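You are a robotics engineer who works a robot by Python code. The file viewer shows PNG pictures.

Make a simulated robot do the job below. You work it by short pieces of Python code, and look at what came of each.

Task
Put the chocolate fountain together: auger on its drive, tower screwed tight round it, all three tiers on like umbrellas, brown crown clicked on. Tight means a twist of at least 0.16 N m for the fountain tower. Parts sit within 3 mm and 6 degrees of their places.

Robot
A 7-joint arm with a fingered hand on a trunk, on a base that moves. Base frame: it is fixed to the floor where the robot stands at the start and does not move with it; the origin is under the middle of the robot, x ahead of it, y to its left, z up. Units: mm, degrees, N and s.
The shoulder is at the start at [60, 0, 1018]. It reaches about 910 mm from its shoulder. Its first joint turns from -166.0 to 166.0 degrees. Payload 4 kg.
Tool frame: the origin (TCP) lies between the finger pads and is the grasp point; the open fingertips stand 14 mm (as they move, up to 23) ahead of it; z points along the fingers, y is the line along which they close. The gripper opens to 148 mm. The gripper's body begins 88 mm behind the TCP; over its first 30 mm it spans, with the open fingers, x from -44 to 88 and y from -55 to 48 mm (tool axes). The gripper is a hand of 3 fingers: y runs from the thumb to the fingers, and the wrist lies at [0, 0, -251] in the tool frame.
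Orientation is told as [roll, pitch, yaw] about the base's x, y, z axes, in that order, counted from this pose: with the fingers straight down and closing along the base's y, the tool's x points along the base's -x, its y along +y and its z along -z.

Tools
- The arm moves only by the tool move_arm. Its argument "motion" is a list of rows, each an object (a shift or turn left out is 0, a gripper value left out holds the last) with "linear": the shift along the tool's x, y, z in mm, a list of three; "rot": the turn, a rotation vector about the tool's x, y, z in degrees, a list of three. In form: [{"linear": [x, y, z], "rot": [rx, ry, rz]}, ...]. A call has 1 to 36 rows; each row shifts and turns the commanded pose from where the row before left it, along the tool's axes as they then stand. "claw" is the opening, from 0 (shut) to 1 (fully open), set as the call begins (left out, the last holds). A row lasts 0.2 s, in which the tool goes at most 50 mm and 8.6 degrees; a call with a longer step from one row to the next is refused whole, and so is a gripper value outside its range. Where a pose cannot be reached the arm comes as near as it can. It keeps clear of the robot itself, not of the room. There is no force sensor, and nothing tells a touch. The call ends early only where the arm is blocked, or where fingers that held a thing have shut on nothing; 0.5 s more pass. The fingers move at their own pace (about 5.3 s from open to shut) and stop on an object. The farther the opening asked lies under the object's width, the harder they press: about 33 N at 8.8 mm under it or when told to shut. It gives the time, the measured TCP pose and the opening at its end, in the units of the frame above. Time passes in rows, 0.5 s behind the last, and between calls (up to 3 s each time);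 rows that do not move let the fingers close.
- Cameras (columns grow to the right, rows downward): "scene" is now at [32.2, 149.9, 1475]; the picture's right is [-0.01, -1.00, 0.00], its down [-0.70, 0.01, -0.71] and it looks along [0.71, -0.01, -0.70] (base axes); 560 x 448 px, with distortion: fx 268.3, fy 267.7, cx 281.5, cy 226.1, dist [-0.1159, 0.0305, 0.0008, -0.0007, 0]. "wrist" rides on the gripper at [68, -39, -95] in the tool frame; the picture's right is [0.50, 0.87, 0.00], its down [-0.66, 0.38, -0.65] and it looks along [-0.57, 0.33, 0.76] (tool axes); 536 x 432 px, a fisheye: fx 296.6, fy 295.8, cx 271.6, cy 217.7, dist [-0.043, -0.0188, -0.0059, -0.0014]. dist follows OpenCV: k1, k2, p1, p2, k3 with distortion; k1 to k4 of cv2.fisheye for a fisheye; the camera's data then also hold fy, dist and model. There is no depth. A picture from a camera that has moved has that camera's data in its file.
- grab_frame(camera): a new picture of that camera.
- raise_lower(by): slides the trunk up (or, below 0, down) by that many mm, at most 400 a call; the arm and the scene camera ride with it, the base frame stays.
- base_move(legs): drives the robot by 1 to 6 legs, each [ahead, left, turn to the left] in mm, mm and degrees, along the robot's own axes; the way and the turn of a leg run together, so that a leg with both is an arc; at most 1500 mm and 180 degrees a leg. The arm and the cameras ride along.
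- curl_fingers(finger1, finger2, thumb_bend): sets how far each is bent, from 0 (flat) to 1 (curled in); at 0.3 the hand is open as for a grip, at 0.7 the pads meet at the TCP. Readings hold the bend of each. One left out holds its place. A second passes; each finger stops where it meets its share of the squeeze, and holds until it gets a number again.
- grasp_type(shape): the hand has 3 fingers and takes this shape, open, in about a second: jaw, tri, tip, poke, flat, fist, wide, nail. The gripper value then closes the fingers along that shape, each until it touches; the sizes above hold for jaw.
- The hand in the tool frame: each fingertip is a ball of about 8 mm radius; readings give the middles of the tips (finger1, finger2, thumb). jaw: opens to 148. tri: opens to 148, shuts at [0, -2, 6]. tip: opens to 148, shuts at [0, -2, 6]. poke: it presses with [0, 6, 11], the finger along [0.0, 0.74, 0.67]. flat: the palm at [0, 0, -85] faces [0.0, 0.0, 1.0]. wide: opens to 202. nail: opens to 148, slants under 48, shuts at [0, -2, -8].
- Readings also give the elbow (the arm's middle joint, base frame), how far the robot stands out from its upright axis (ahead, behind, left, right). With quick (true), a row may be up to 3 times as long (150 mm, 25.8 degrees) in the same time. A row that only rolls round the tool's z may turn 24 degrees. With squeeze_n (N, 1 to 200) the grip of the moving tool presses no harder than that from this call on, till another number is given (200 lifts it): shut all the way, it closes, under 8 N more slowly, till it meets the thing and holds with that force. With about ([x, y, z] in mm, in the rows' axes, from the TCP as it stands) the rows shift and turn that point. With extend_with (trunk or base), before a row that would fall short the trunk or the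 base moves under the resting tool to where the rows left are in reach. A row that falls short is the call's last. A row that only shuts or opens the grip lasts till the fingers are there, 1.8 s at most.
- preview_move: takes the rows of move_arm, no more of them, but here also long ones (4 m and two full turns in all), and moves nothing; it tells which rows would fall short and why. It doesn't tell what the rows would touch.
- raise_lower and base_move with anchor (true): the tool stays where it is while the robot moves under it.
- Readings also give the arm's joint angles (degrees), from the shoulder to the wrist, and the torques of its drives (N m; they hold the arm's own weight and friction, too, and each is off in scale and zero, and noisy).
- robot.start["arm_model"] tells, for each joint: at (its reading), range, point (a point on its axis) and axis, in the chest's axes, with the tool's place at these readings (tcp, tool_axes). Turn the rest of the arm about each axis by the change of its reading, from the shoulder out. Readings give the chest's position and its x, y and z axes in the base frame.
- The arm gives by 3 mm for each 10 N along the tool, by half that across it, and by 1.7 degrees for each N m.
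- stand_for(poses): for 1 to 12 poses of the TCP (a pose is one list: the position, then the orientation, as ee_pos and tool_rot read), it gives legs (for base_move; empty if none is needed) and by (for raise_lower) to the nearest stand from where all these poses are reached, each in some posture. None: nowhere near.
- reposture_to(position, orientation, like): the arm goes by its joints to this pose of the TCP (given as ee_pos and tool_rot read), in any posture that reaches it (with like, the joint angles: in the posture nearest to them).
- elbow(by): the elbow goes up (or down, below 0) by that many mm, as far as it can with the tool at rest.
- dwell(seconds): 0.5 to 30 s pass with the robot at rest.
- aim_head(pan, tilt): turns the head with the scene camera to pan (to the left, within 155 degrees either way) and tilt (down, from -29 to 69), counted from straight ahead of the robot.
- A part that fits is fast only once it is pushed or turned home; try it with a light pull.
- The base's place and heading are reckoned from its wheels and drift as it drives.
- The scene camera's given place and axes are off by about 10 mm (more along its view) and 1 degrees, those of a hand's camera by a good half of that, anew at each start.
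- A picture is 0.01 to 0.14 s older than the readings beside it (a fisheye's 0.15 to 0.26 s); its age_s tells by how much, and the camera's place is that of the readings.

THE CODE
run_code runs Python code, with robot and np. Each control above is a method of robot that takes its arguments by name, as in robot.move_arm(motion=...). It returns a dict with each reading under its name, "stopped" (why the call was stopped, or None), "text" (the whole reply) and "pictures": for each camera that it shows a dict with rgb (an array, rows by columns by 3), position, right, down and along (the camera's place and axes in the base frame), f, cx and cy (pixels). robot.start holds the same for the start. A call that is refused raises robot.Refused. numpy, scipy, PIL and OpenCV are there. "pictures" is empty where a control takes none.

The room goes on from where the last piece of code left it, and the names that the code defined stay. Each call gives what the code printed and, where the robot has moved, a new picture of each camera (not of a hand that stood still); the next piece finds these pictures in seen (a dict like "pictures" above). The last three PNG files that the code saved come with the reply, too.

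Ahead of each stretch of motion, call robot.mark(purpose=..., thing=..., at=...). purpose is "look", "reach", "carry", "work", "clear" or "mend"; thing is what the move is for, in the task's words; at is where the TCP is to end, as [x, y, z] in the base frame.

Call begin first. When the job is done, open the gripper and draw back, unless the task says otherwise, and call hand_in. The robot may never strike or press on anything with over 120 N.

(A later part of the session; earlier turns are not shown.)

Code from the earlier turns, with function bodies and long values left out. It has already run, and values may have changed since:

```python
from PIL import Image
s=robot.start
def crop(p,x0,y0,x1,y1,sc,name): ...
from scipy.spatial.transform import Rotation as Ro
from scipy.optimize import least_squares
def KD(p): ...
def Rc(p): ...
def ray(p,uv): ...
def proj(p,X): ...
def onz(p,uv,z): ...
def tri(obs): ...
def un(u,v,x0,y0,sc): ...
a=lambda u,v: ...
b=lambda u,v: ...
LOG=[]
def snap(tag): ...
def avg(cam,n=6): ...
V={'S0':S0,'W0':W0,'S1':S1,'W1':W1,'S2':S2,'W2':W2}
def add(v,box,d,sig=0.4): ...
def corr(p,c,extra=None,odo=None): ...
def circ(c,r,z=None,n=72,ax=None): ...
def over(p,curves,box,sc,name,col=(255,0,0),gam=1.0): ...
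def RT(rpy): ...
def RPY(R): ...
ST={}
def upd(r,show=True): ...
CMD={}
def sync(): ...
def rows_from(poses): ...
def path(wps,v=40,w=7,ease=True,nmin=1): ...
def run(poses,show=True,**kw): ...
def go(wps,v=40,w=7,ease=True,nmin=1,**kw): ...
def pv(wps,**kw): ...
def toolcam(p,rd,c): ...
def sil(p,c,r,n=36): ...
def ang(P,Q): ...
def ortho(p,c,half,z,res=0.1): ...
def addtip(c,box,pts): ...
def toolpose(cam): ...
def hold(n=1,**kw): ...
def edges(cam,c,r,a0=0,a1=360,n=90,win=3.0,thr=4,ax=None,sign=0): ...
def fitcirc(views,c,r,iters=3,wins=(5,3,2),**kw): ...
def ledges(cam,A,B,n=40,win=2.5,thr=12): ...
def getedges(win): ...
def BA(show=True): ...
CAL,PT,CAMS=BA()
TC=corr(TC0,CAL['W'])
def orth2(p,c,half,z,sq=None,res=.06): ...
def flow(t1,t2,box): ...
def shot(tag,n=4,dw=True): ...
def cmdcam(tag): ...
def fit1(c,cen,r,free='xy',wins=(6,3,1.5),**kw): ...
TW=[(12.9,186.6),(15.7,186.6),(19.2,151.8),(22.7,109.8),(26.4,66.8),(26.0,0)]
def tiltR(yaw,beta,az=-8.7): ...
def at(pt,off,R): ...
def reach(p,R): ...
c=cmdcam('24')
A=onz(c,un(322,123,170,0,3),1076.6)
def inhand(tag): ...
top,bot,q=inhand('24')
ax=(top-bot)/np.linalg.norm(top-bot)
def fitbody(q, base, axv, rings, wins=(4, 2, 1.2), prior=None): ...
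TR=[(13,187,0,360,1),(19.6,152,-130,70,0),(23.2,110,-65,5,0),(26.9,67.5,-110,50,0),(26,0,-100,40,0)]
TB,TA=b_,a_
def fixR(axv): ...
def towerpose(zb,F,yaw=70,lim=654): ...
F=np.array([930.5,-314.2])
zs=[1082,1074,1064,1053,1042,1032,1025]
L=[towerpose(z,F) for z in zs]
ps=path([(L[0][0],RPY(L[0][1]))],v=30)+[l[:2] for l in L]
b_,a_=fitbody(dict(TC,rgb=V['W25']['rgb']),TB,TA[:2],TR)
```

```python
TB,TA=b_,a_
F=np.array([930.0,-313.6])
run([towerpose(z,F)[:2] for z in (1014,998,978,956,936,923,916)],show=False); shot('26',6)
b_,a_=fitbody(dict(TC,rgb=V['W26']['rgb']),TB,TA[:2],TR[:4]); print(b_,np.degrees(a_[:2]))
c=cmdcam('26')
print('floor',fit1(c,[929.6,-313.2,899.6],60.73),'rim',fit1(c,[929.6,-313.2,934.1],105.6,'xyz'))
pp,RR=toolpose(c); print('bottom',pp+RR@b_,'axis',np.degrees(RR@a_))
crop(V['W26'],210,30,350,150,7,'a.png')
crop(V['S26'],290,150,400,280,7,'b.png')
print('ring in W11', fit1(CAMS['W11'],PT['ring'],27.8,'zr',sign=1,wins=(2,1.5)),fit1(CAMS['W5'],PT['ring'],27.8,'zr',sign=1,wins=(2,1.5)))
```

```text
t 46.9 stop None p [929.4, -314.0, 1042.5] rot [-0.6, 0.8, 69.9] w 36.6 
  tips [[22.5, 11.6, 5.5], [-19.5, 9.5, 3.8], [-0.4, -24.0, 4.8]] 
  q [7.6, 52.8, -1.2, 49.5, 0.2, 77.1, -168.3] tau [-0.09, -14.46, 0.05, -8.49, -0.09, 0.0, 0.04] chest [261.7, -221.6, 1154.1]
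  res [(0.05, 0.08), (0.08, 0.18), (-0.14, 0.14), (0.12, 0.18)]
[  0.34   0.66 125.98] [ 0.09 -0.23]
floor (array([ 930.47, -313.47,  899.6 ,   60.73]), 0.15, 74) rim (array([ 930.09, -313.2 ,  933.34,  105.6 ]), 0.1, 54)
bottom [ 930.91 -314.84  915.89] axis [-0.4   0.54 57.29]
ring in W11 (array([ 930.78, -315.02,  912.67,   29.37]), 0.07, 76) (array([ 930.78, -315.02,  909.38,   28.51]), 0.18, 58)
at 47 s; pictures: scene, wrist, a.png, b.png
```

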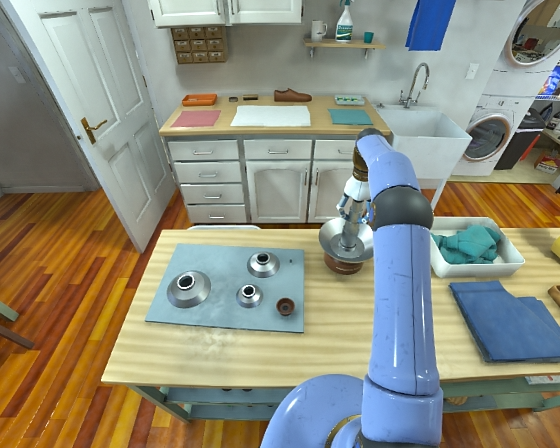

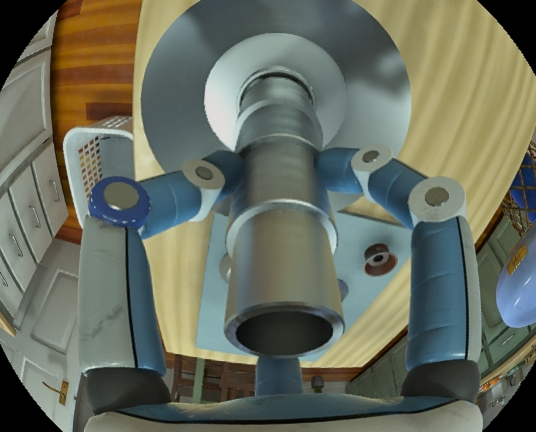

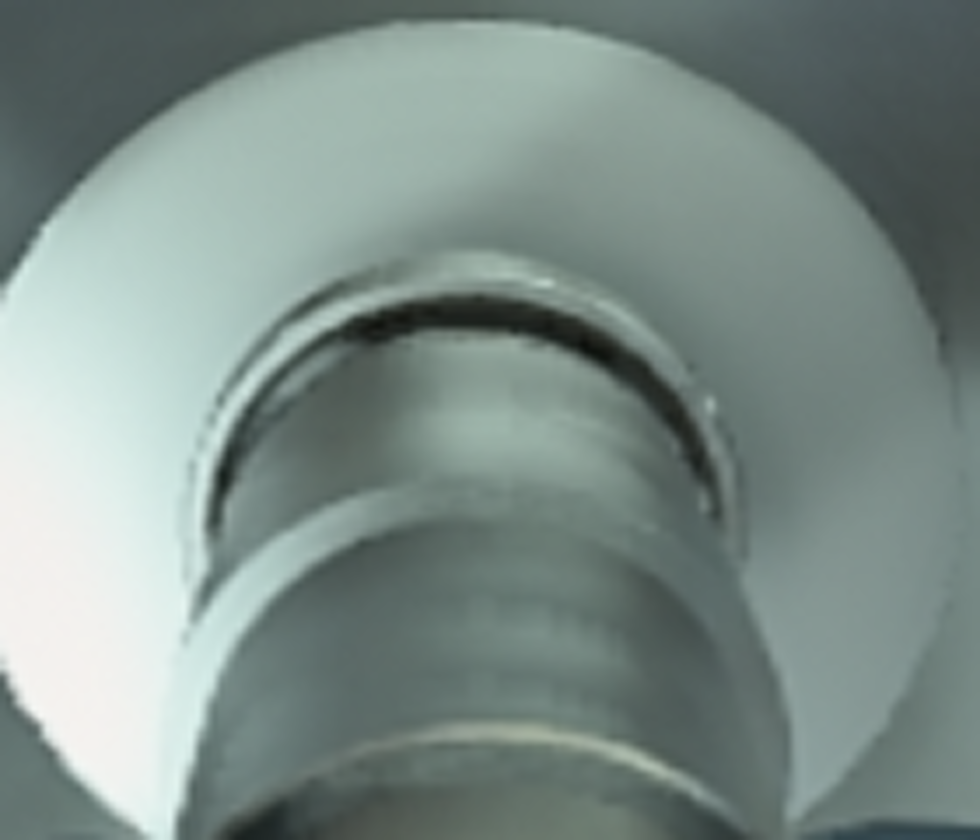

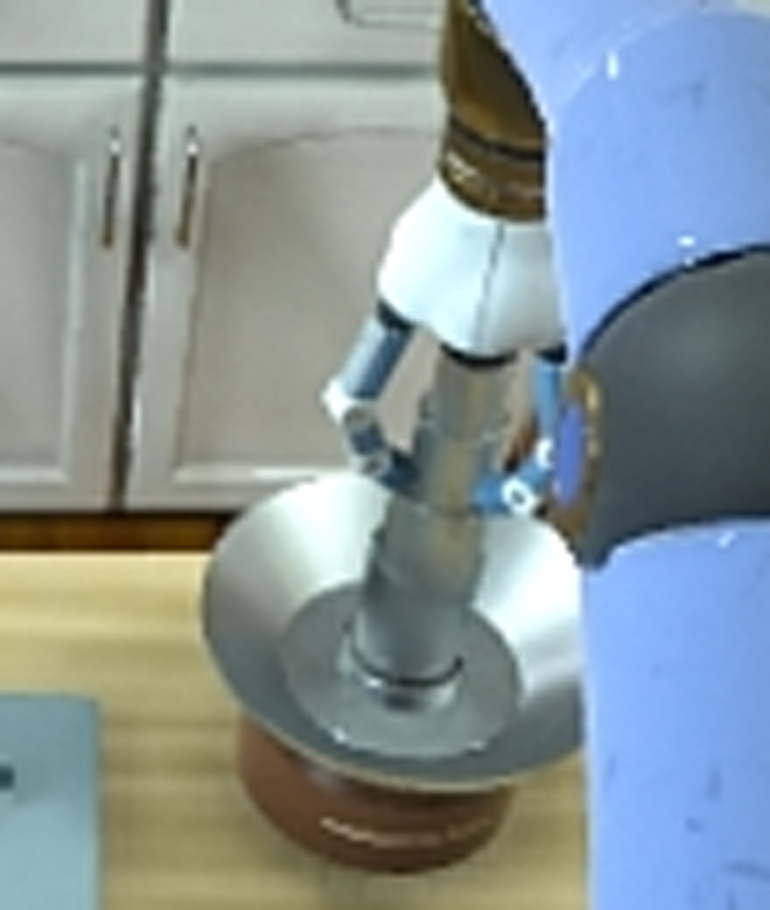

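```python
F=np.array([930.4,-313.5])
def vpose(z,yaw,off=(0.4,0.5,0),F_=None):
    R=Ro.from_euler('y',0.1,degrees=True).as_matrix()@RT([0,0,yaw]); return np.r_[F if F_ is None else F_,z]-R@np.array(off),R
run([vpose(z,70) for z in (1040,1037,1034,1032)],show=False); shot('27',4)
b_,a_=fitbody(dict(TC,rgb=V['W27']['rgb']),b_,a_[:2],TR[:4]); print(b_,np.degrees(a_[:2]))
crop(V['W27'],210,30,350,150,7,'a.png')
```

```text
t 48.6 stop None p [931.0, -314.6, 1030.6] rot [0.1, 0.0, 69.9] w 36.6 
  tips [[22.5, 11.6, 5.5], [-19.5, 9.5, 3.8], [-0.4, -24.0, 4.8]] 
  q [8.2, 54.0, -0.8, 49.4, 0.6, 76.8, -168.7] tau [-0.52, -15.79, 0.6, -9.71, 0.15, -0.33, 0.06] chest [261.7, -221.7, 1154.1]
  res [(-0.03, 0.06), (-0.04, 0.05), (0.07, 0.08), (-0.09, 0.13)]
[  1.73  -0.66 125.3 ] [-0.04  0.13]
at 49 s; pictures: scene, wrist, a.png
```

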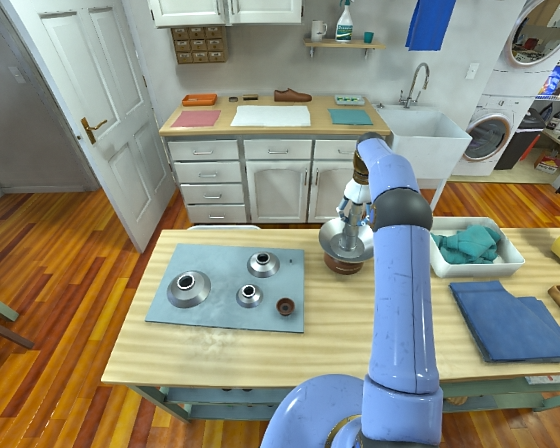

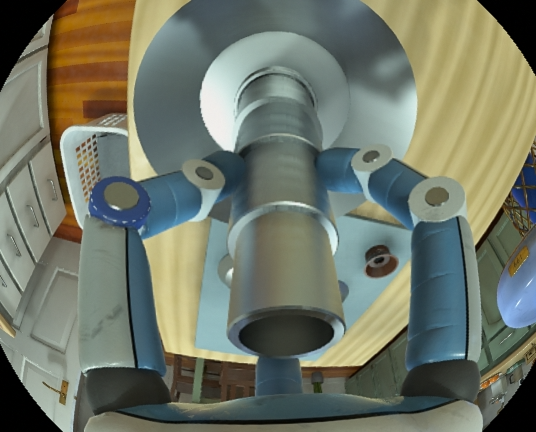

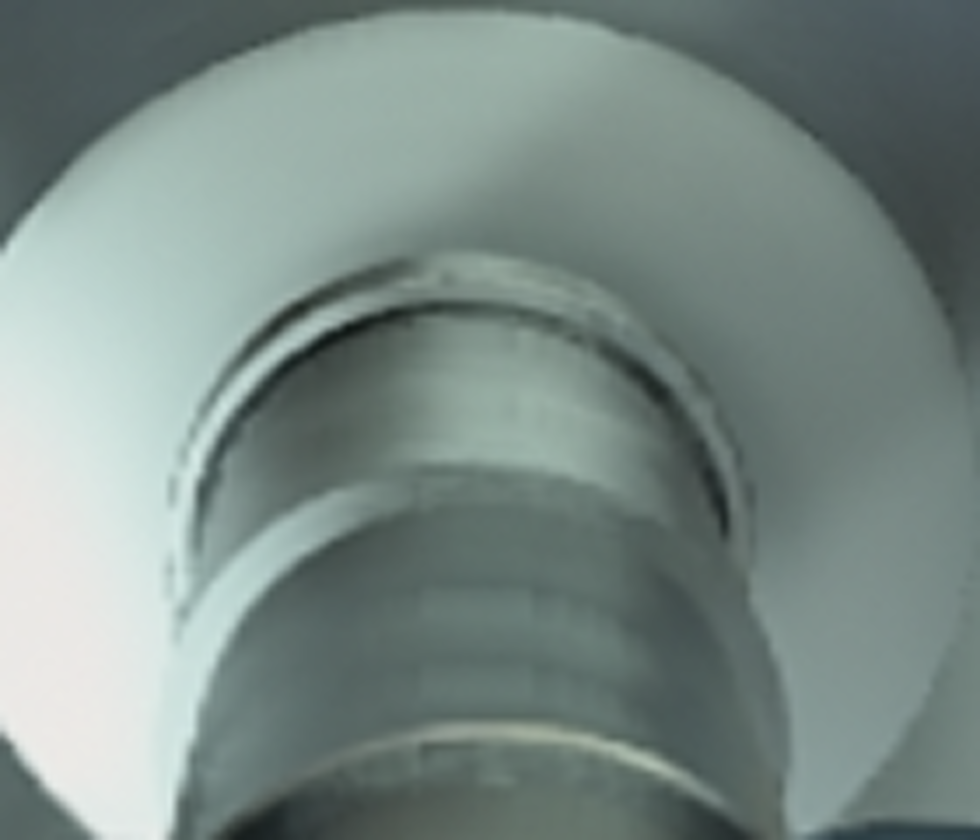

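```python
F=np.array([930.8,-314.4])
robot.mark(purpose='work',thing='tower',at=[931,-314,1026])
def screw(y0,y1,z0,z1,step=20,**kw):
    n=int(np.ceil(abs(y1-y0)/step)); return run([vpose(z0+(z1-z0)*k/n,y0+(y1-y0)*k/n) for k in range(1,n+1)],**kw)
def towerstate(tag):
    global b_,a_
    b_,a_=fitbody(dict(TC,rgb=V['W'+tag]['rgb']),b_,a_[:2],TR[:4]); c=cmdcam(tag)
    fl=fit1(c,[*F,899.6],60.73,'xyz')[0];rm=fit1(c,[*F,934.1],105.6,'xyz')[0];pp,RR=toolpose(c)
    print(tag,'inhand',b_,np.degrees(a_[:2]),'bottom',pp+RR@b_,'floor',fl[:3],'rim',rm[:3],'bottom-rim',round((pp+RR@b_)[2]-rm[2],2))
towerstate('27')
screw(70,-20,1031,1029.5); shot('28',4); towerstate('28')
```

```text
res [(-0.03, 0.06), (-0.03, 0.06), (0.07, 0.07), (-0.07, 0.14)]
27 inhand [  1.68  -0.76 125.3 ] [-0.03  0.16] bottom [ 931.2  -315.13  906.69] floor [ 930.82 -313.71  901.2 ] rim [ 930.42 -313.53  935.09] bottom-rim -28.4
t 50.0 stop None p [931.9, -317.2, 1030.0] rot [-0.1, 0.0, -20.3] w 36.6 
  tips [[21.7, 11.6, 5.2], [-19.5, 9.5, 3.8], [-0.4, -24.0, 4.8]] 
  q [1.6, 55.2, -17.2, 48.9, 14.3, 77.6, -84.5] tau [-0.59, -13.73, -1.31, -6.9, 0.01, 0.43, 0.03] chest [262.0, -221.6, 1153.9]
t 50.5 stop None p [931.9, -317.2, 1030.0] rot [-0.1, 0.0, -20.3] w 36.6 
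  tips [[21.7, 11.6, 5.2], [-19.5, 9.5, 3.8], [-0.4, -24.0, 4.8]] 
  q [1.6, 55.2, -17.2, 48.8, 14.3, 77.6, -84.5] tau [-0.2, -13.94, -1.05, -7.08, 0.0, 0.51, 0.12] chest [262.0, -221.7, 1153.9]
  res [(-0.0, 0.04), (-0.02, 0.06), (-0.01, 0.08), (-0.02, 0.14)]
28 inhand [  1.46  -0.08 125.16] [-0.06 -0.15] bottom [ 929.65 -314.59  904.34] floor [ 930.94 -314.15  900.21] rim [ 931.38 -314.11  934.13] bottom-rim -29.79
at 50 s; pictures: scene, wrist
```

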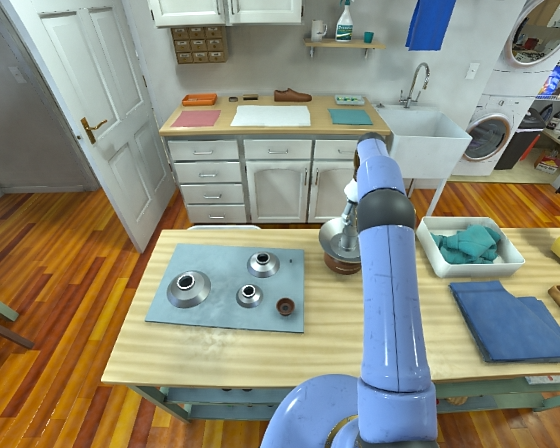

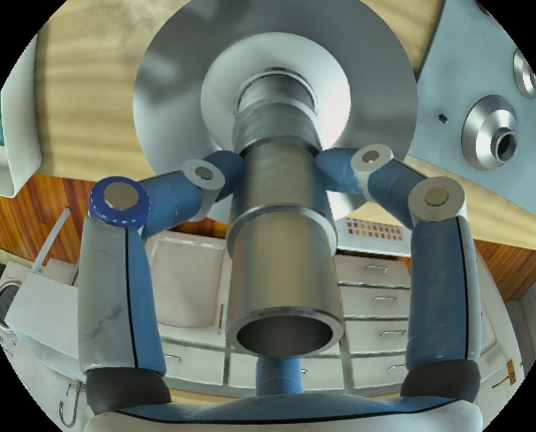

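```python
print('tau7 offset',np.mean([l['joint torques'][6] for l in LOG[:-3]]),np.std([l['joint torques'][6] for l in LOG[:-3]]))
F=np.array([931.0,-314.1])
def vpose(z,yaw,off=(1.3,-0.1,0),F_=None):
    R=Ro.from_euler('y',0.1,degrees=True).as_matrix()@RT([0,0,yaw]); return np.r_[F if F_ is None else F_,z]-R@np.array(off),R
yaw,zc=-20,1029.5
for k in range(2):
    screw(yaw,yaw-48,zc,zc-0.55,step=16,squeeze_n=10); yaw-=48; zc-=0.55
    if ST['stopped'] or abs(ST['joint torques'][6]-0.05)>0.13: break
shot('29',4); towerstate('29'); print(yaw,zc)
crop(V['S29'],290,150,400,280,7,'b.png')
```

```text
tau7 offset 0.0559375 0.0329639362599493
t 51.5 stop None p [931.4, -316.9, 1031.4] rot [-0.4, -0.1, -68.1] w 36.6 
  tips [[22.6, 12.1, 4.4], [-20.5, 11.0, 5.1], [0.1, -26.2, 5.6]] 
  q [-1.1, 56.3, -24.4, 48.4, 20.2, 78.7, -39.0] tau [-2.56, -14.09, -1.29, -6.55, 0.44, 0.45, 0.1] chest [261.8, -221.9, 1153.9]
t 52.5 stop None p [930.7, -318.3, 1029.9] rot [-0.2, -0.1, -116.3] w 35.8 
  tips [[22.6, 12.1, 4.4], [-20.5, 10.9, 5.4], [-0.1, -25.2, 5.5]] 
  q [-4.6, 57.7, -33.8, 49.1, 28.5, 79.8, 5.6] tau [-3.95, -13.48, -0.89, -6.61, 1.07, 0.11, 0.15] chest [261.4, -221.9, 1154.2]
t 53.0 stop None p [930.7, -318.3, 1029.9] rot [-0.2, -0.1, -116.3] w 35.8 
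  tips [[22.6, 12.1, 4.4], [-20.5, 10.9, 5.4], [-0.1, -25.2, 5.5]] 
  q [-4.6, 57.7, -33.8, 49.2, 28.4, 79.7, 5.6] tau [-3.75, -13.27, -0.66, -6.92, 1.1, 0.15, 0.1] chest [261.4, -222.0, 1154.2]
  res [(-0.02, 0.06), (-0.02, 0.08), (0.04, 0.1), (-0.02, 0.15)]
29 inhand [  1.12  -0.33 125.75] [-0.18 -0.12] bottom [ 930.76 -314.16  902.65] floor [ 931.15 -315.57  899.71] rim [ 931.48 -315.81  933.36] bottom-rim -30.71
-116 1028.4
at 53 s; pictures: scene, wrist, b.png
```

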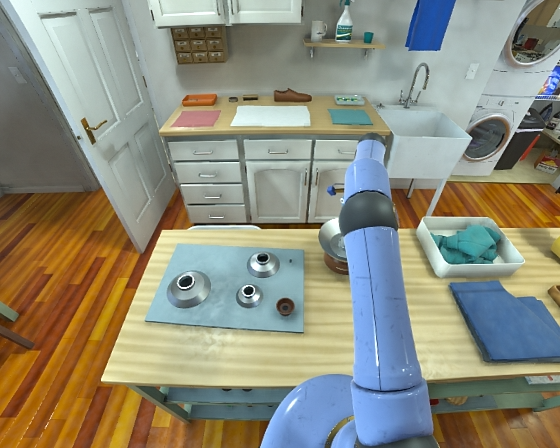

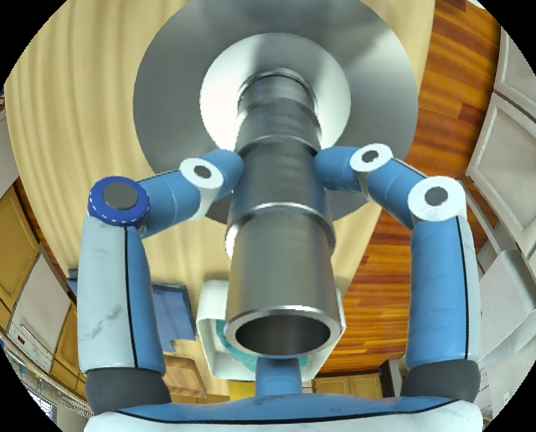

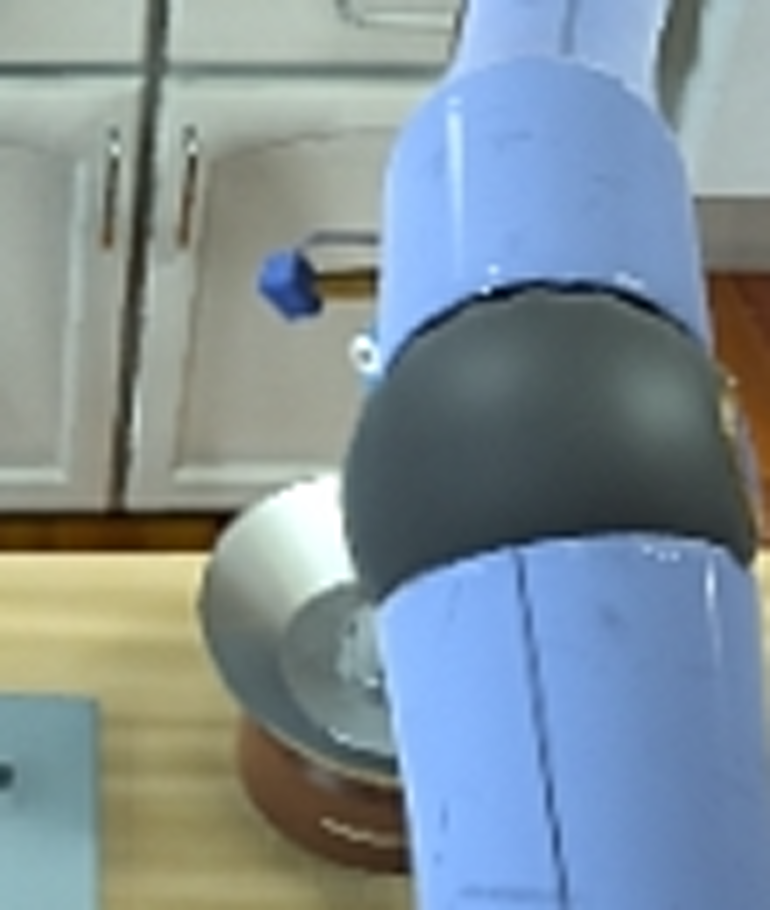

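```python
AM=s['arm_model']
def FK(q):
    Rr=np.eye(3);t=np.zeros(3);A=[];P=[]
    for i in range(7):
        a_=np.array(AM['axis'][i]);a_/=np.linalg.norm(a_);p=np.array(AM['point'][i]);A.append(Rr@a_);P.append(Rr@p+t)
        Q=Ro.from_rotvec(a_*np.radians(q[i]-AM['at'][i])).as_matrix(); t=Rr@(p-Q@p)+t; Rr=Rr@Q
    return np.array(A),np.array(P),Rr@np.array(AM['tcp'])+t
def push(st=None):
    st=st or ST; A,P,t=FK(st['joint angles']); tau=np.array(st['joint torques'])-[-.15,0,0,0,-.05,0,.056]
    M=np.linalg.solve(A[4:],tau[4:]); return np.array([-M[1]/.256,M[0]/.256]),-M[2]
print(push())
for k in range(4):
    f,tw=push(); F=F-np.clip(f*0.33,-2,2)
    screw(yaw,yaw-32,zc,zc-0.33,step=16,show=False); yaw-=32; zc-=0.33
    print(yaw,ST['ee_pos'],ST['joint angles'],ST['joint torques'],push(),F)
    if ST['stopped'] or abs(push()[1])>0.13: break
shot('30',4); towerstate('30'); print(yaw,zc)
crop(V['S30'],290,150,400,280,7,'b.png')
```

```text
(array([1.06, 4.45]), np.float64(0.04892885197917406))
-148 [928.8, -317.4, 1028.8] [-6.2, 58.3, -38.0, 49.8, 32.2, 80.3, 35.8] [-0.78, -13.29, -2.45, -6.08, 0.37, 0.06, 0.13] (array([0.4 , 1.58]), np.float64(0.07580531233991197)) [ 930.65 -315.57]
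-180 [927.7, -317.4, 1029.0] [-7.6, 59.2, -42.1, 50.1, 35.8, 81.0, 66.2] [-0.72, -13.12, -3.24, -5.54, 0.18, -0.23, 0.1] (array([1.18, 0.44]), np.float64(0.045344423713615335)) [ 930.52 -316.09]
-212 [928.3, -315.6, 1028.8] [-10.1, 61.1, -49.3, 50.5, 42.1, 82.5, 96.1] [1.22, -13.37, -4.73, -5.05, -0.29, -0.46, 0.13] (array([ 1.18, -1.67]), np.float64(0.07375075699865792)) [ 930.13 -316.24]
-244 [927.1, -315.3, 1029.8] [-11.4, 62.0, -52.8, 50.9, 45.3, 83.2, 126.8] [-0.79, -12.96, -4.27, -5.56, -0.02, -0.02, 0.08] (array([0.12, 0.06]), np.float64(0.02406518157861683)) [ 929.74 -315.68]
t 56.8 stop None p [927.2, -315.3, 1029.7] rot [-0.1, -0.2, 116.2] w 37.2 
  tips [[23.2, 11.6, 5.3], [-21.3, 9.8, 4.5], [0.0, -25.4, 4.8]] 
  q [-11.4, 62.0, -52.8, 51.0, 45.2, 83.1, 126.7] tau [-0.59, -13.19, -3.78, -4.93, 0.12, 0.02, 0.01] chest [260.9, -222.6, 1153.0]
  res [(0.03, 0.04), (-0.02, 0.05), (-0.06, 0.11), (0.0, 0.12)]
30 inhand [  1.73  -0.78 125.6 ] [-0.21 -0.04] bottom [ 930.58 -315.77  901.48] floor [ 929.36 -315.18  899.43] rim [ 928.81 -314.97  933.86] bottom-rim -32.37
-244 1027.0800000000004
at 57 s; pictures: scene, wrist, b.png
```

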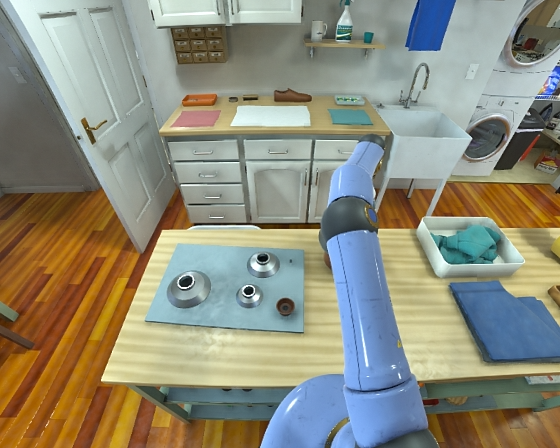

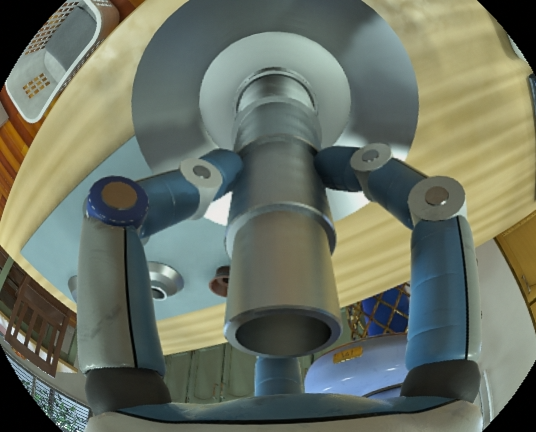

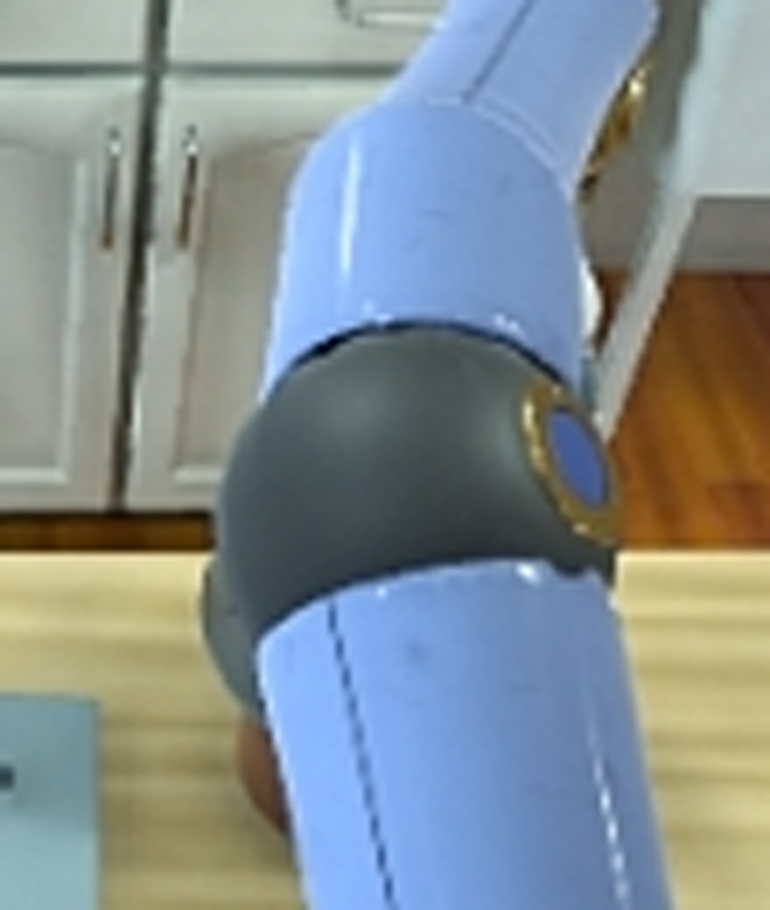

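```python
screw(yaw,yaw-44,zc,zc-0.5,step=15,show=False); yaw-=44; zc-=0.5
print(yaw,ST['ee_pos'],ST['joint angles'],ST['joint torques'],push(),F)
shot('31',4); towerstate('31'); print(push())
```

```text
-288 [928.7, -314.6, 1027.5] [-12.3, 63.9, -57.3, 50.2, 49.4, 84.8, 170.0] [1.4, -12.88, -4.7, -3.95, -0.57, -0.03, 0.03] (array([-0.86, -1.84]), np.float64(-0.026266900485018677)) [ 929.74 -315.68]
t 58.3 stop None p [928.7, -314.7, 1027.5] rot [0.2, 0.0, 71.9] w 37.3 
  tips [[23.2, 11.6, 5.3], [-21.6, 10.0, 5.2], [0.0, -25.4, 4.8]] 
  q [-12.3, 63.9, -57.3, 50.2, 49.3, 84.9, 169.8] tau [2.05, -12.83, -5.01, -3.98, -0.65, -0.02, 0.06] chest [261.0, -222.3, 1153.0]
  res [(-0.01, 0.03), (-0.05, 0.06), (0.02, 0.05), (-0.04, 0.14)]
31 inhand [  1.    -1.02 125.46] [-0.09  0.1 ] bottom [ 930.76 -315.68  901.12] floor [ 930.43 -314.37  899.84] rim [ 930.05 -313.91  933.74] bottom-rim -32.62
(array([-1.04, -2.11]), np.float64(0.0025957335395369856))
at 58 s; pictures: scene, wrist
```

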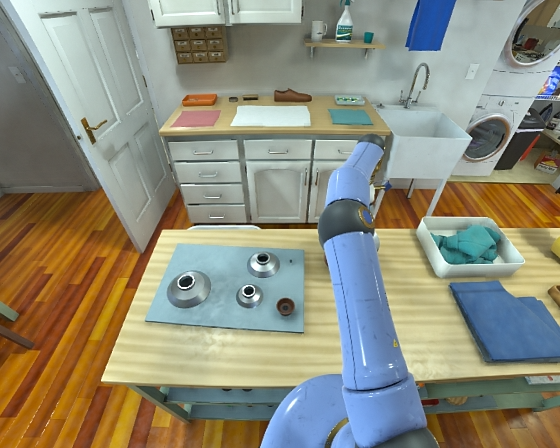

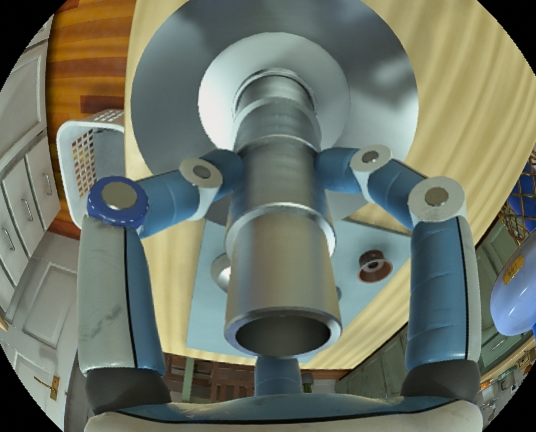

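```python
F=np.array([930.6,-314.2])
n=15
run([vpose(zc+.5,yaw)]+[vpose(zc+.5,yaw+(50-yaw)*k/n) for k in range(1,n+1)],claw=0.36); yaw=50; zc+=.5
hold(2,claw=0,squeeze_n=11)
shot('32',4); towerstate('32'); print(push())
crop(V['S32'],290,150,400,280,7,'b.png')
```

```text
t 62.0 stop None p [930.6, -313.9, 1027.5] rot [0.1, 0.4, 50.0] w 53.2 
  tips [[30.8, 15.9, 6.0], [-29.6, 17.1, 6.0], [0.4, -34.8, 5.7]] 
  q [6.5, 54.5, -4.7, 49.3, 3.7, 76.6, -150.1] tau [-0.12, -13.64, -0.55, -6.86, 0.03, -0.05, 0.1] chest [260.9, -222.4, 1152.9]
t 63.8 stop None p [930.4, -313.7, 1027.1] rot [0.1, 0.2, 49.7] w 37.7 
  tips [[22.5, 13.4, 5.3], [-19.1, 11.1, 4.9], [-0.2, -25.9, 4.3]] 
  q [6.4, 54.5, -4.8, 49.4, 3.8, 76.5, -149.8] tau [0.54, -13.9, -0.57, -8.22, -0.29, -0.18, 0.07] chest [260.9, -222.5, 1152.8]
t 64.3 stop None p [930.4, -313.8, 1027.1] rot [0.1, 0.2, 49.7] w 37.2 
  tips [[22.9, 13.2, 5.9], [-19.9, 10.5, 5.1], [-0.2, -25.9, 4.3]] 
  q [6.4, 54.4, -4.8, 49.4, 3.8, 76.4, -149.8] tau [0.78, -13.93, -0.66, -7.96, -0.29, -0.13, 0.08] chest [260.9, -222.5, 1152.9]
  res [(0.02, 0.04), (-0.05, 0.06), (0.03, 0.05), (-0.09, 0.14)]
32 inhand [  1.87  -1.31 125.14] [0.06 0.1 ] bottom [ 931.21 -315.42  901.94] floor [ 931.57 -313.83  900.72] rim [ 931.41 -313.47  934.73] bottom-rim -32.79
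(array([ 0.33, -1.06]), np.float64(0.023195507362051577))
at 64 s; pictures: scene, wrist, b.png
```

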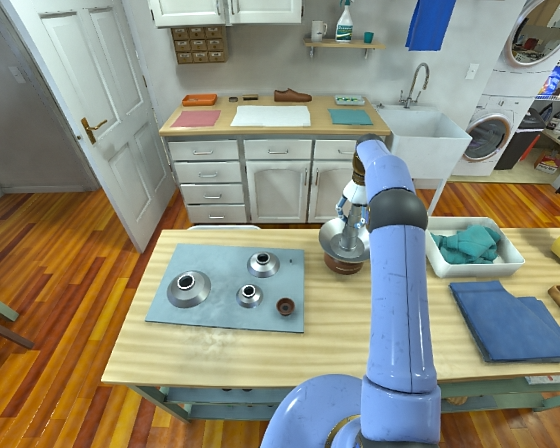

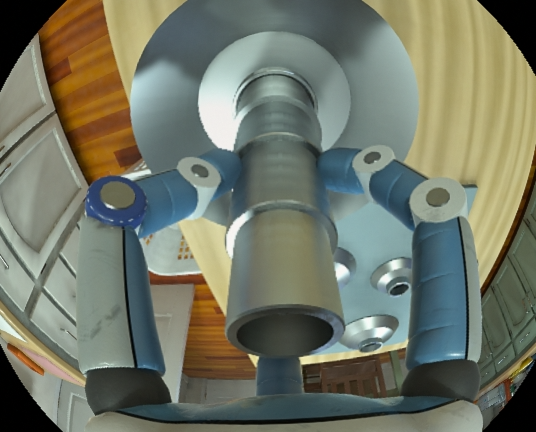

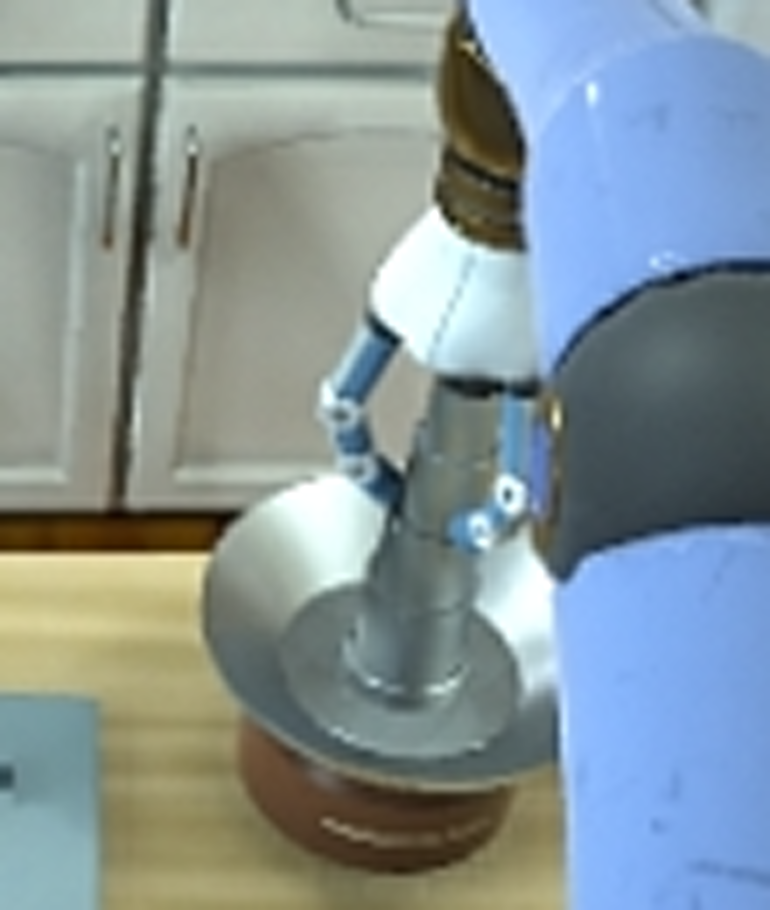

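```python
for k in range(10):
    f,tw=push(); F=F-np.clip(f*0.25,-1.2,1.2)
    screw(yaw,yaw-30,zc,zc-0.33,step=15,show=False); yaw-=30; zc-=0.33
    print(yaw,ST['ee_pos'],ST['tool_rot'],ST['joint torques'],push(),F,ST['fingertips'])
    if ST['stopped'] or abs(push()[1])>0.12: break
shot('33',4); towerstate('33'); print(yaw,zc,push())
crop(V['S33'],290,150,400,280,7,'b.png')
```

```text
20 [931.7, -314.2, 1026.6] [0.0, 0.0, 19.6] [1.65, -12.75, -1.04, -6.65, -0.5, 0.43, 0.1] (array([-2.03, -1.46]), np.float64(0.04374612945436303)) [ 930.52 -313.93] [[21.8, 12.6, 5.6], [-19.9, 10.5, 5.1], [-0.2, -25.9, 4.3]]
-10 [932.1, -315.4, 1025.6] [-0.1, 0.0, -10.3] [-0.73, -12.91, -1.1, -5.64, 0.0, 0.58, 0.08] (array([-2.16,  0.71]), np.float64(0.02361466916595844)) [ 931.02 -313.57] [[21.8, 12.4, 6.3], [-18.8, 10.9, 4.8], [-0.2, -25.9, 4.3]]
-40 [932.8, -316.8, 1026.3] [-0.1, -0.1, -40.4] [-1.01, -12.78, -0.73, -5.92, 0.2, 0.56, 0.13] (array([-1.83,  1.51]), np.float64(0.07453290001274887)) [ 931.56 -313.75] [[21.8, 12.4, 6.3], [-19.7, 11.1, 4.3], [-0.2, -25.9, 4.3]]
-70 [931.6, -316.9, 1025.3] [0.0, -0.1, -70.7] [-2.16, -13.61, -1.39, -6.03, 0.3, 0.65, 0.15] (array([-2.  ,  2.04]), np.float64(0.09453804030290817)) [ 932.02 -314.12] [[21.8, 12.4, 6.3], [-19.7, 11.1, 4.3], [-0.2, -25.9, 4.3]]
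-100 [931.0, -318.6, 1025.7] [-0.1, -0.2, -100.2] [-2.5, -12.49, -1.37, -6.11, 0.61, 0.46, 0.03] (array([-0.8,  3.1]), np.float64(-0.02521284016839419)) [ 932.52 -314.63] [[22.1, 12.7, 4.6], [-19.7, 11.1, 4.3], [-0.2, -25.9, 4.3]]
-130 [930.0, -319.5, 1025.3] [-0.3, -0.4, -130.3] [-2.09, -13.34, -2.0, -7.37, 0.83, -0.2, 0.33] (array([1.91, 2.8 ]), np.float64(0.277761326536091)) [ 932.73 -315.41] [[21.9, 10.7, 4.7], [-18.8, 13.0, 5.4], [-0.1, -27.2, 4.9]]
t 69.8 stop None p [930.0, -319.1, 1025.3] rot [-0.1, -0.4, -130.0] w 37.6 
  tips [[21.9, 10.7, 4.7], [-18.7, 12.7, 6.2], [-0.2, -26.2, 4.9]] 
  q [-4.9, 58.2, -34.5, 49.1, 28.9, 79.5, 19.1] tau [-1.91, -13.0, -1.48, -6.22, 0.59, 0.04, 0.31] chest [260.5, -223.0, 1152.4]
  res [(-0.02, 0.05), (-0.02, 0.06), (0.04, 0.06), (-0.07, 0.16)]
33 inhand [  1.69  -1.39 124.69] [-0.51 -0.05] bottom [ 932.03 -314.29  900.41] floor [ 932.02 -315.79  901.19] rim [ 932.09 -316.04  934.79] bottom-rim -34.38
-130 1025.1000000000008 (array([0.7 , 2.26]), np.float64(0.25564115071557536))
at 70 s; pictures: scene, wrist, b.png
```

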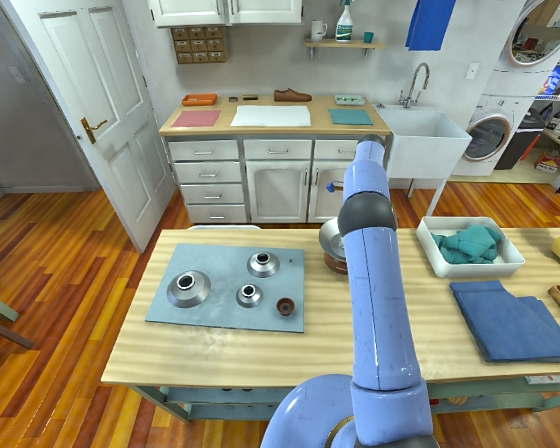

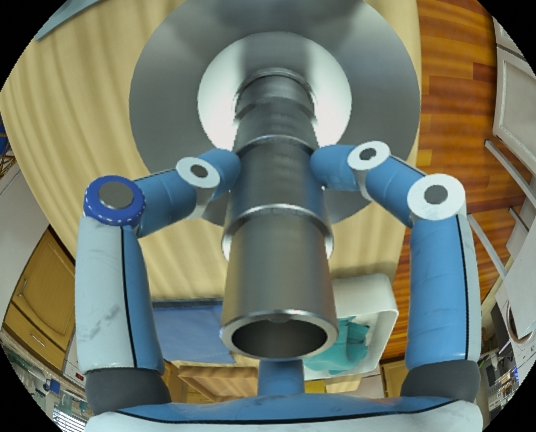

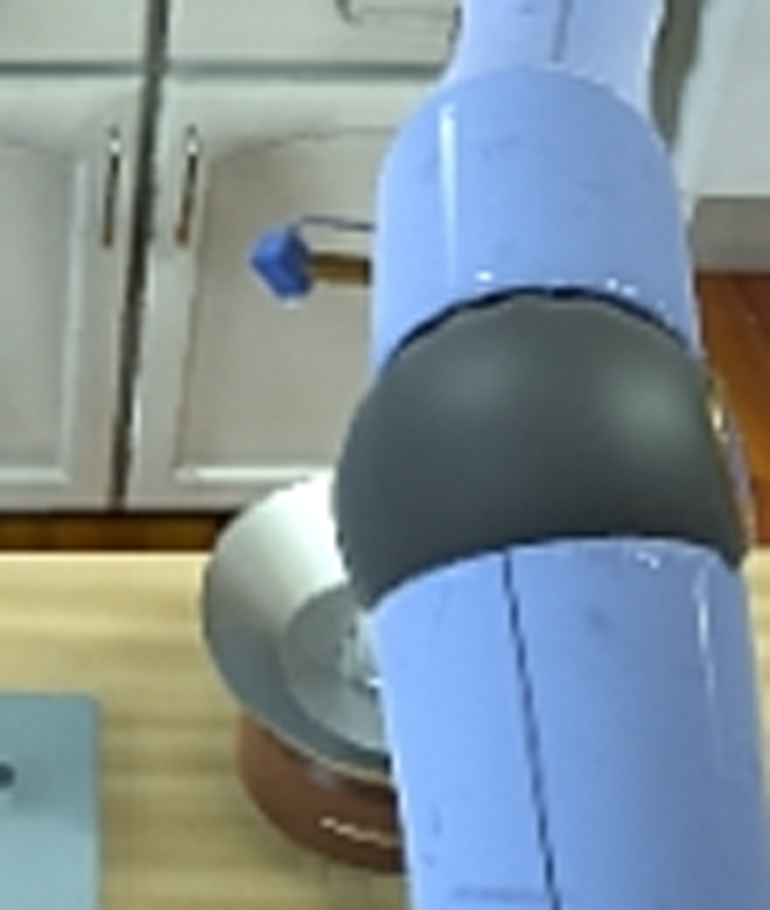

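```python
f,tw=push(); F=F-np.clip(f*0.25,-1.2,1.2)
screw(yaw,yaw-7,zc,zc,step=3.5,squeeze_n=15); yaw-=7; print(push())
shot('34',4); towerstate('34'); print(yaw,zc,push())
crop(V['S34'],290,150,400,280,7,'b.png')
print(flow('S26','S34',(325,260,346,275)))
```

```text
t 70.6 stop None p [930.1, -319.1, 1025.0] rot [-0.3, -0.4, -136.9] w 38.0 
  tips [[21.2, 11.2, 4.7], [-18.8, 13.2, 4.8], [-0.2, -26.2, 4.9]] 
  q [-5.0, 58.5, -35.3, 48.8, 29.9, 80.0, 25.5] tau [-0.63, -12.98, -2.54, -6.12, 0.27, -0.09, 0.53] chest [260.5, -222.9, 1152.4]
(array([0.67, 0.74]), np.float64(0.47516864040324297))
t 71.1 stop None p [930.2, -319.0, 1025.1] rot [-0.3, -0.3, -136.7] w 38.4 
  tips [[21.2, 11.2, 4.7], [-19.7, 11.1, 5.0], [-0.2, -26.2, 4.9]] 
  q [-5.0, 58.5, -35.3, 48.8, 29.9, 80.0, 25.4] tau [-0.15, -12.96, -2.5, -6.1, 0.2, 0.0, 0.47] chest [260.5, -222.8, 1152.4]
  res [(-0.02, 0.05), (-0.04, 0.07), (0.06, 0.08), (-0.04, 0.1)]
34 inhand [  1.19  -0.69 124.53] [-0.43 -0.38] bottom [ 932.11 -315.62  900.57] floor [ 931.59 -316.85  901.49] rim [ 931.55 -317.14  935.15] bottom-rim -34.57
-137 1025.1000000000008 (array([0.26, 0.65]), np.float64(0.41505908361088256))
[ 0.34 -0.14]
at 71 s; pictures: scene, wrist, b.png
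```

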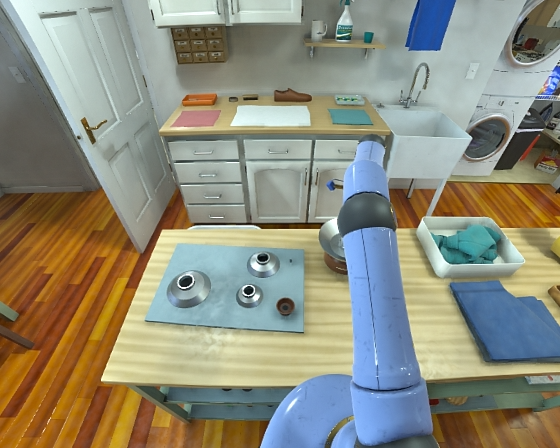

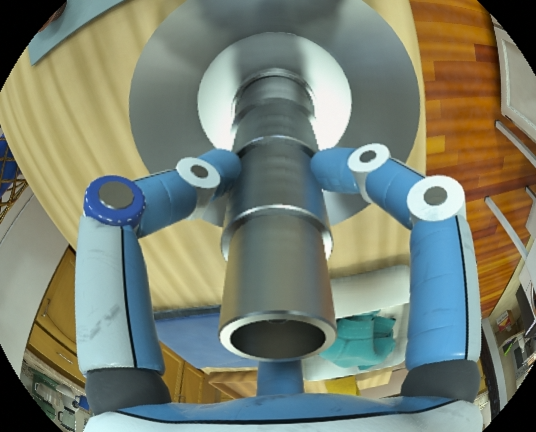

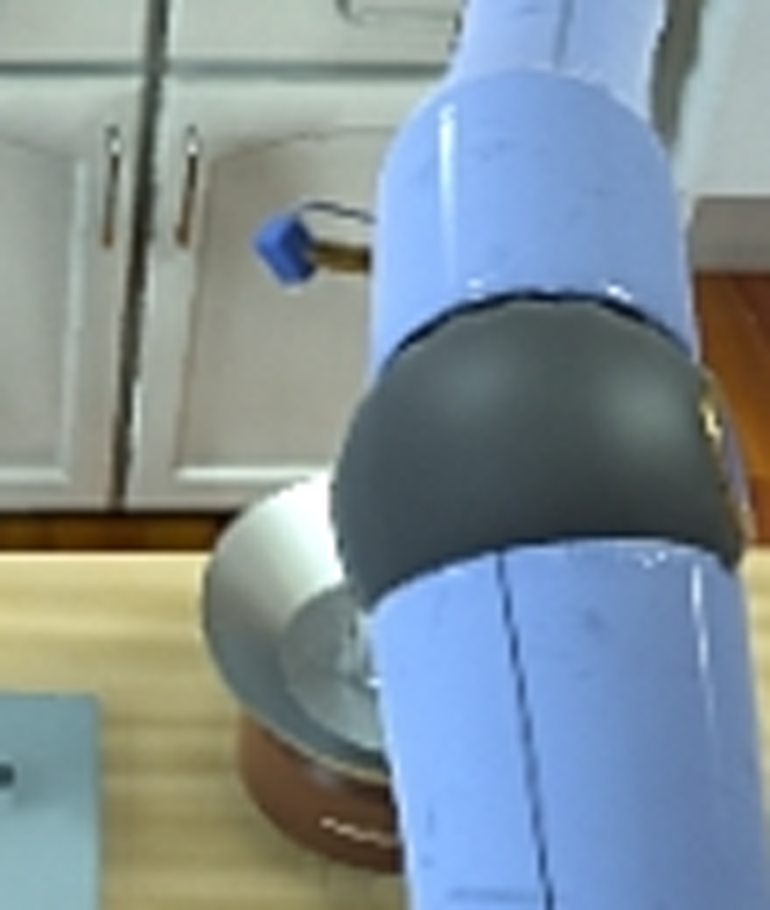

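```python
def tiercv(c,L): return [circ(c,r,c[2]+dz,40) for r,dz in L]
TM=[(20.7,0),(24.7,0),(24.7,-16),(20.7,-18),(60,-38)]
TS=[(17,0),(21,0),(21,-16),(17,-18),(45,-32)]
TG=[(24.3,0),(28.3,0),(28.3,-16),(24.3,-18),(75,-41)]
def panel(v,c,L,half,sc):
    u,w_=proj(CAMS[v],np.array(c)-[0,0,15]).astype(int); over(CAMS[v],tiercv(c,L),(u-half,w_-half,u+half,w_+half),sc,'t.png',gam=.7); return np.array(Image.open('t.png'))
Image.fromarray(np.vstack([np.hstack([panel('W5',PT['mid'],TM,35,8),panel('W14',PT['mid'],TM,28,10)]),np.hstack([panel('W5',PT['small'],TS,28,10),panel('W4',PT['small'],TS,28,10)])])).save('a.png')
Image.fromarray(np.hstack([panel('W6',PT['big'],TG,28,10),panel('W9',PT['big'],TG,28,10)])).save('b.png')
import os; os.remove('t.png')
```

```text
at 71 s; pictures: a.png, b.png
```

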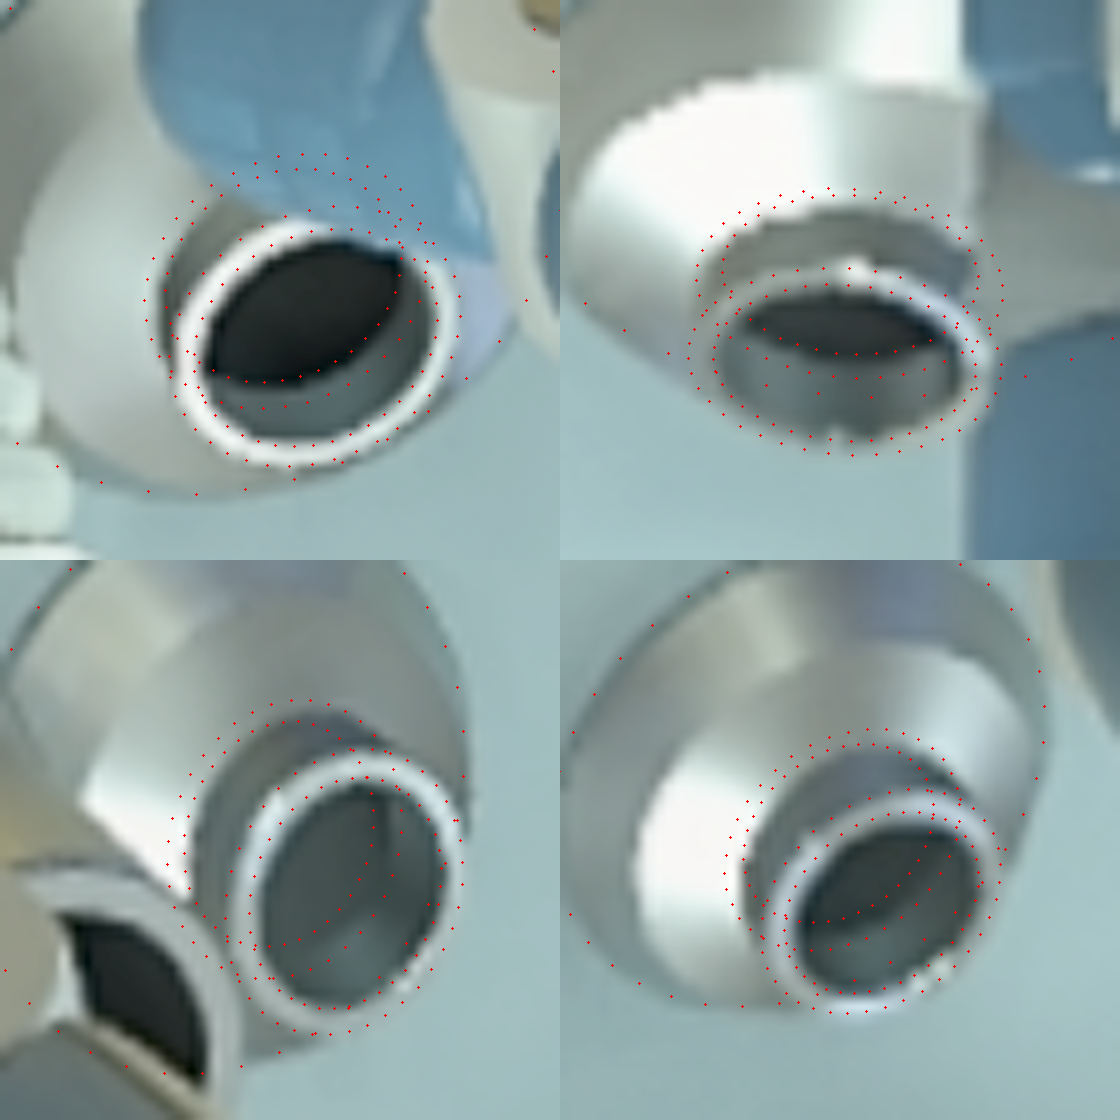

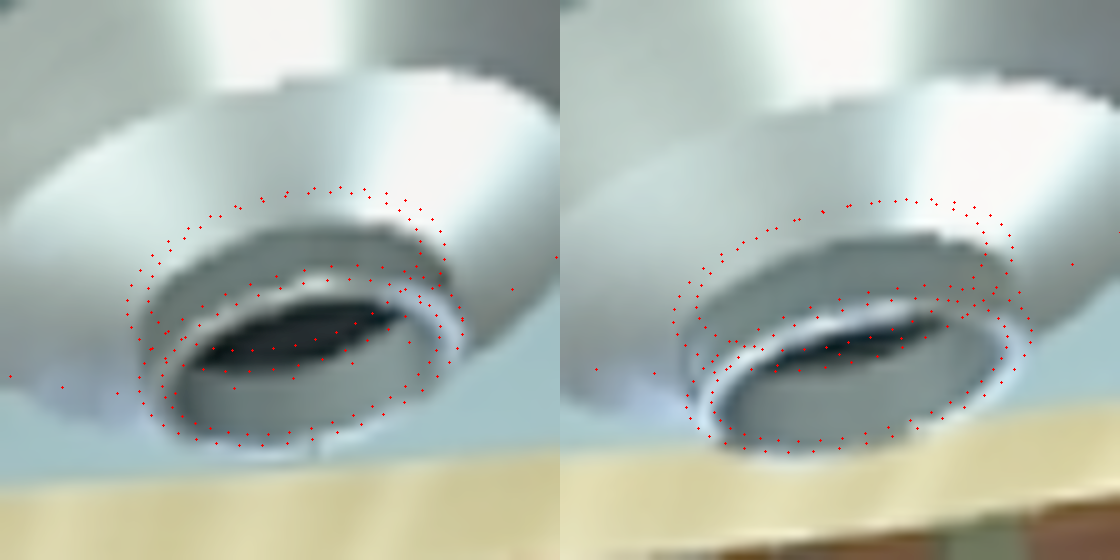

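```python
robot.mark(purpose='clear',thing='tower',at=[928,-310,1110])
p0=CMD['p'].copy()
Rb=tiltR(-47,3.2,43)
ps=[(CMD['p'],CMD['R'])]+path([(p0+[-2,1,60],[0,0,-131]),([920,-290,1116],[0,0,-123]),([860,-80,1070],[0,0,-92]),([812,200,950],RPY(tiltR(-55,3.2,43))),([808.5,233.5,905],RPY(Rb))],v=48,w=8.3)
print(len(ps),[round(reach(*q)) for q in ps]); print(np.array([q[0] for q in ps[:8]]))
t=robot.preview_move(motion=rows_from(ps))['text'];print(t)
```

```text
18 [630, 633, 639, 642, 627, 610, 597, 587, 582, 581, 583, 588, 596, 607, 621, 638, 648, 653]
[[ 931.67 -316.93 1025.1 ]
 [ 931.55 -316.88 1040.68]
 [ 930.51 -316.39 1071.83]
 [ 923.34 -299.65 1111.93]
 [ 910.6  -261.8  1113.93]
 [ 896.81 -217.82 1106.2 ]
 [ 883.97 -174.07 1095.91]
 [ 872.09 -130.39 1084.27]]
every row is in reach
fingertips at the last pose, as now bent (base frame): [[803.0, 257.0, 900.0], [832.0, 227.0, 900.0], [791.0, 216.0, 898.0]]
at 71 s; pictures: scene, wrist
```

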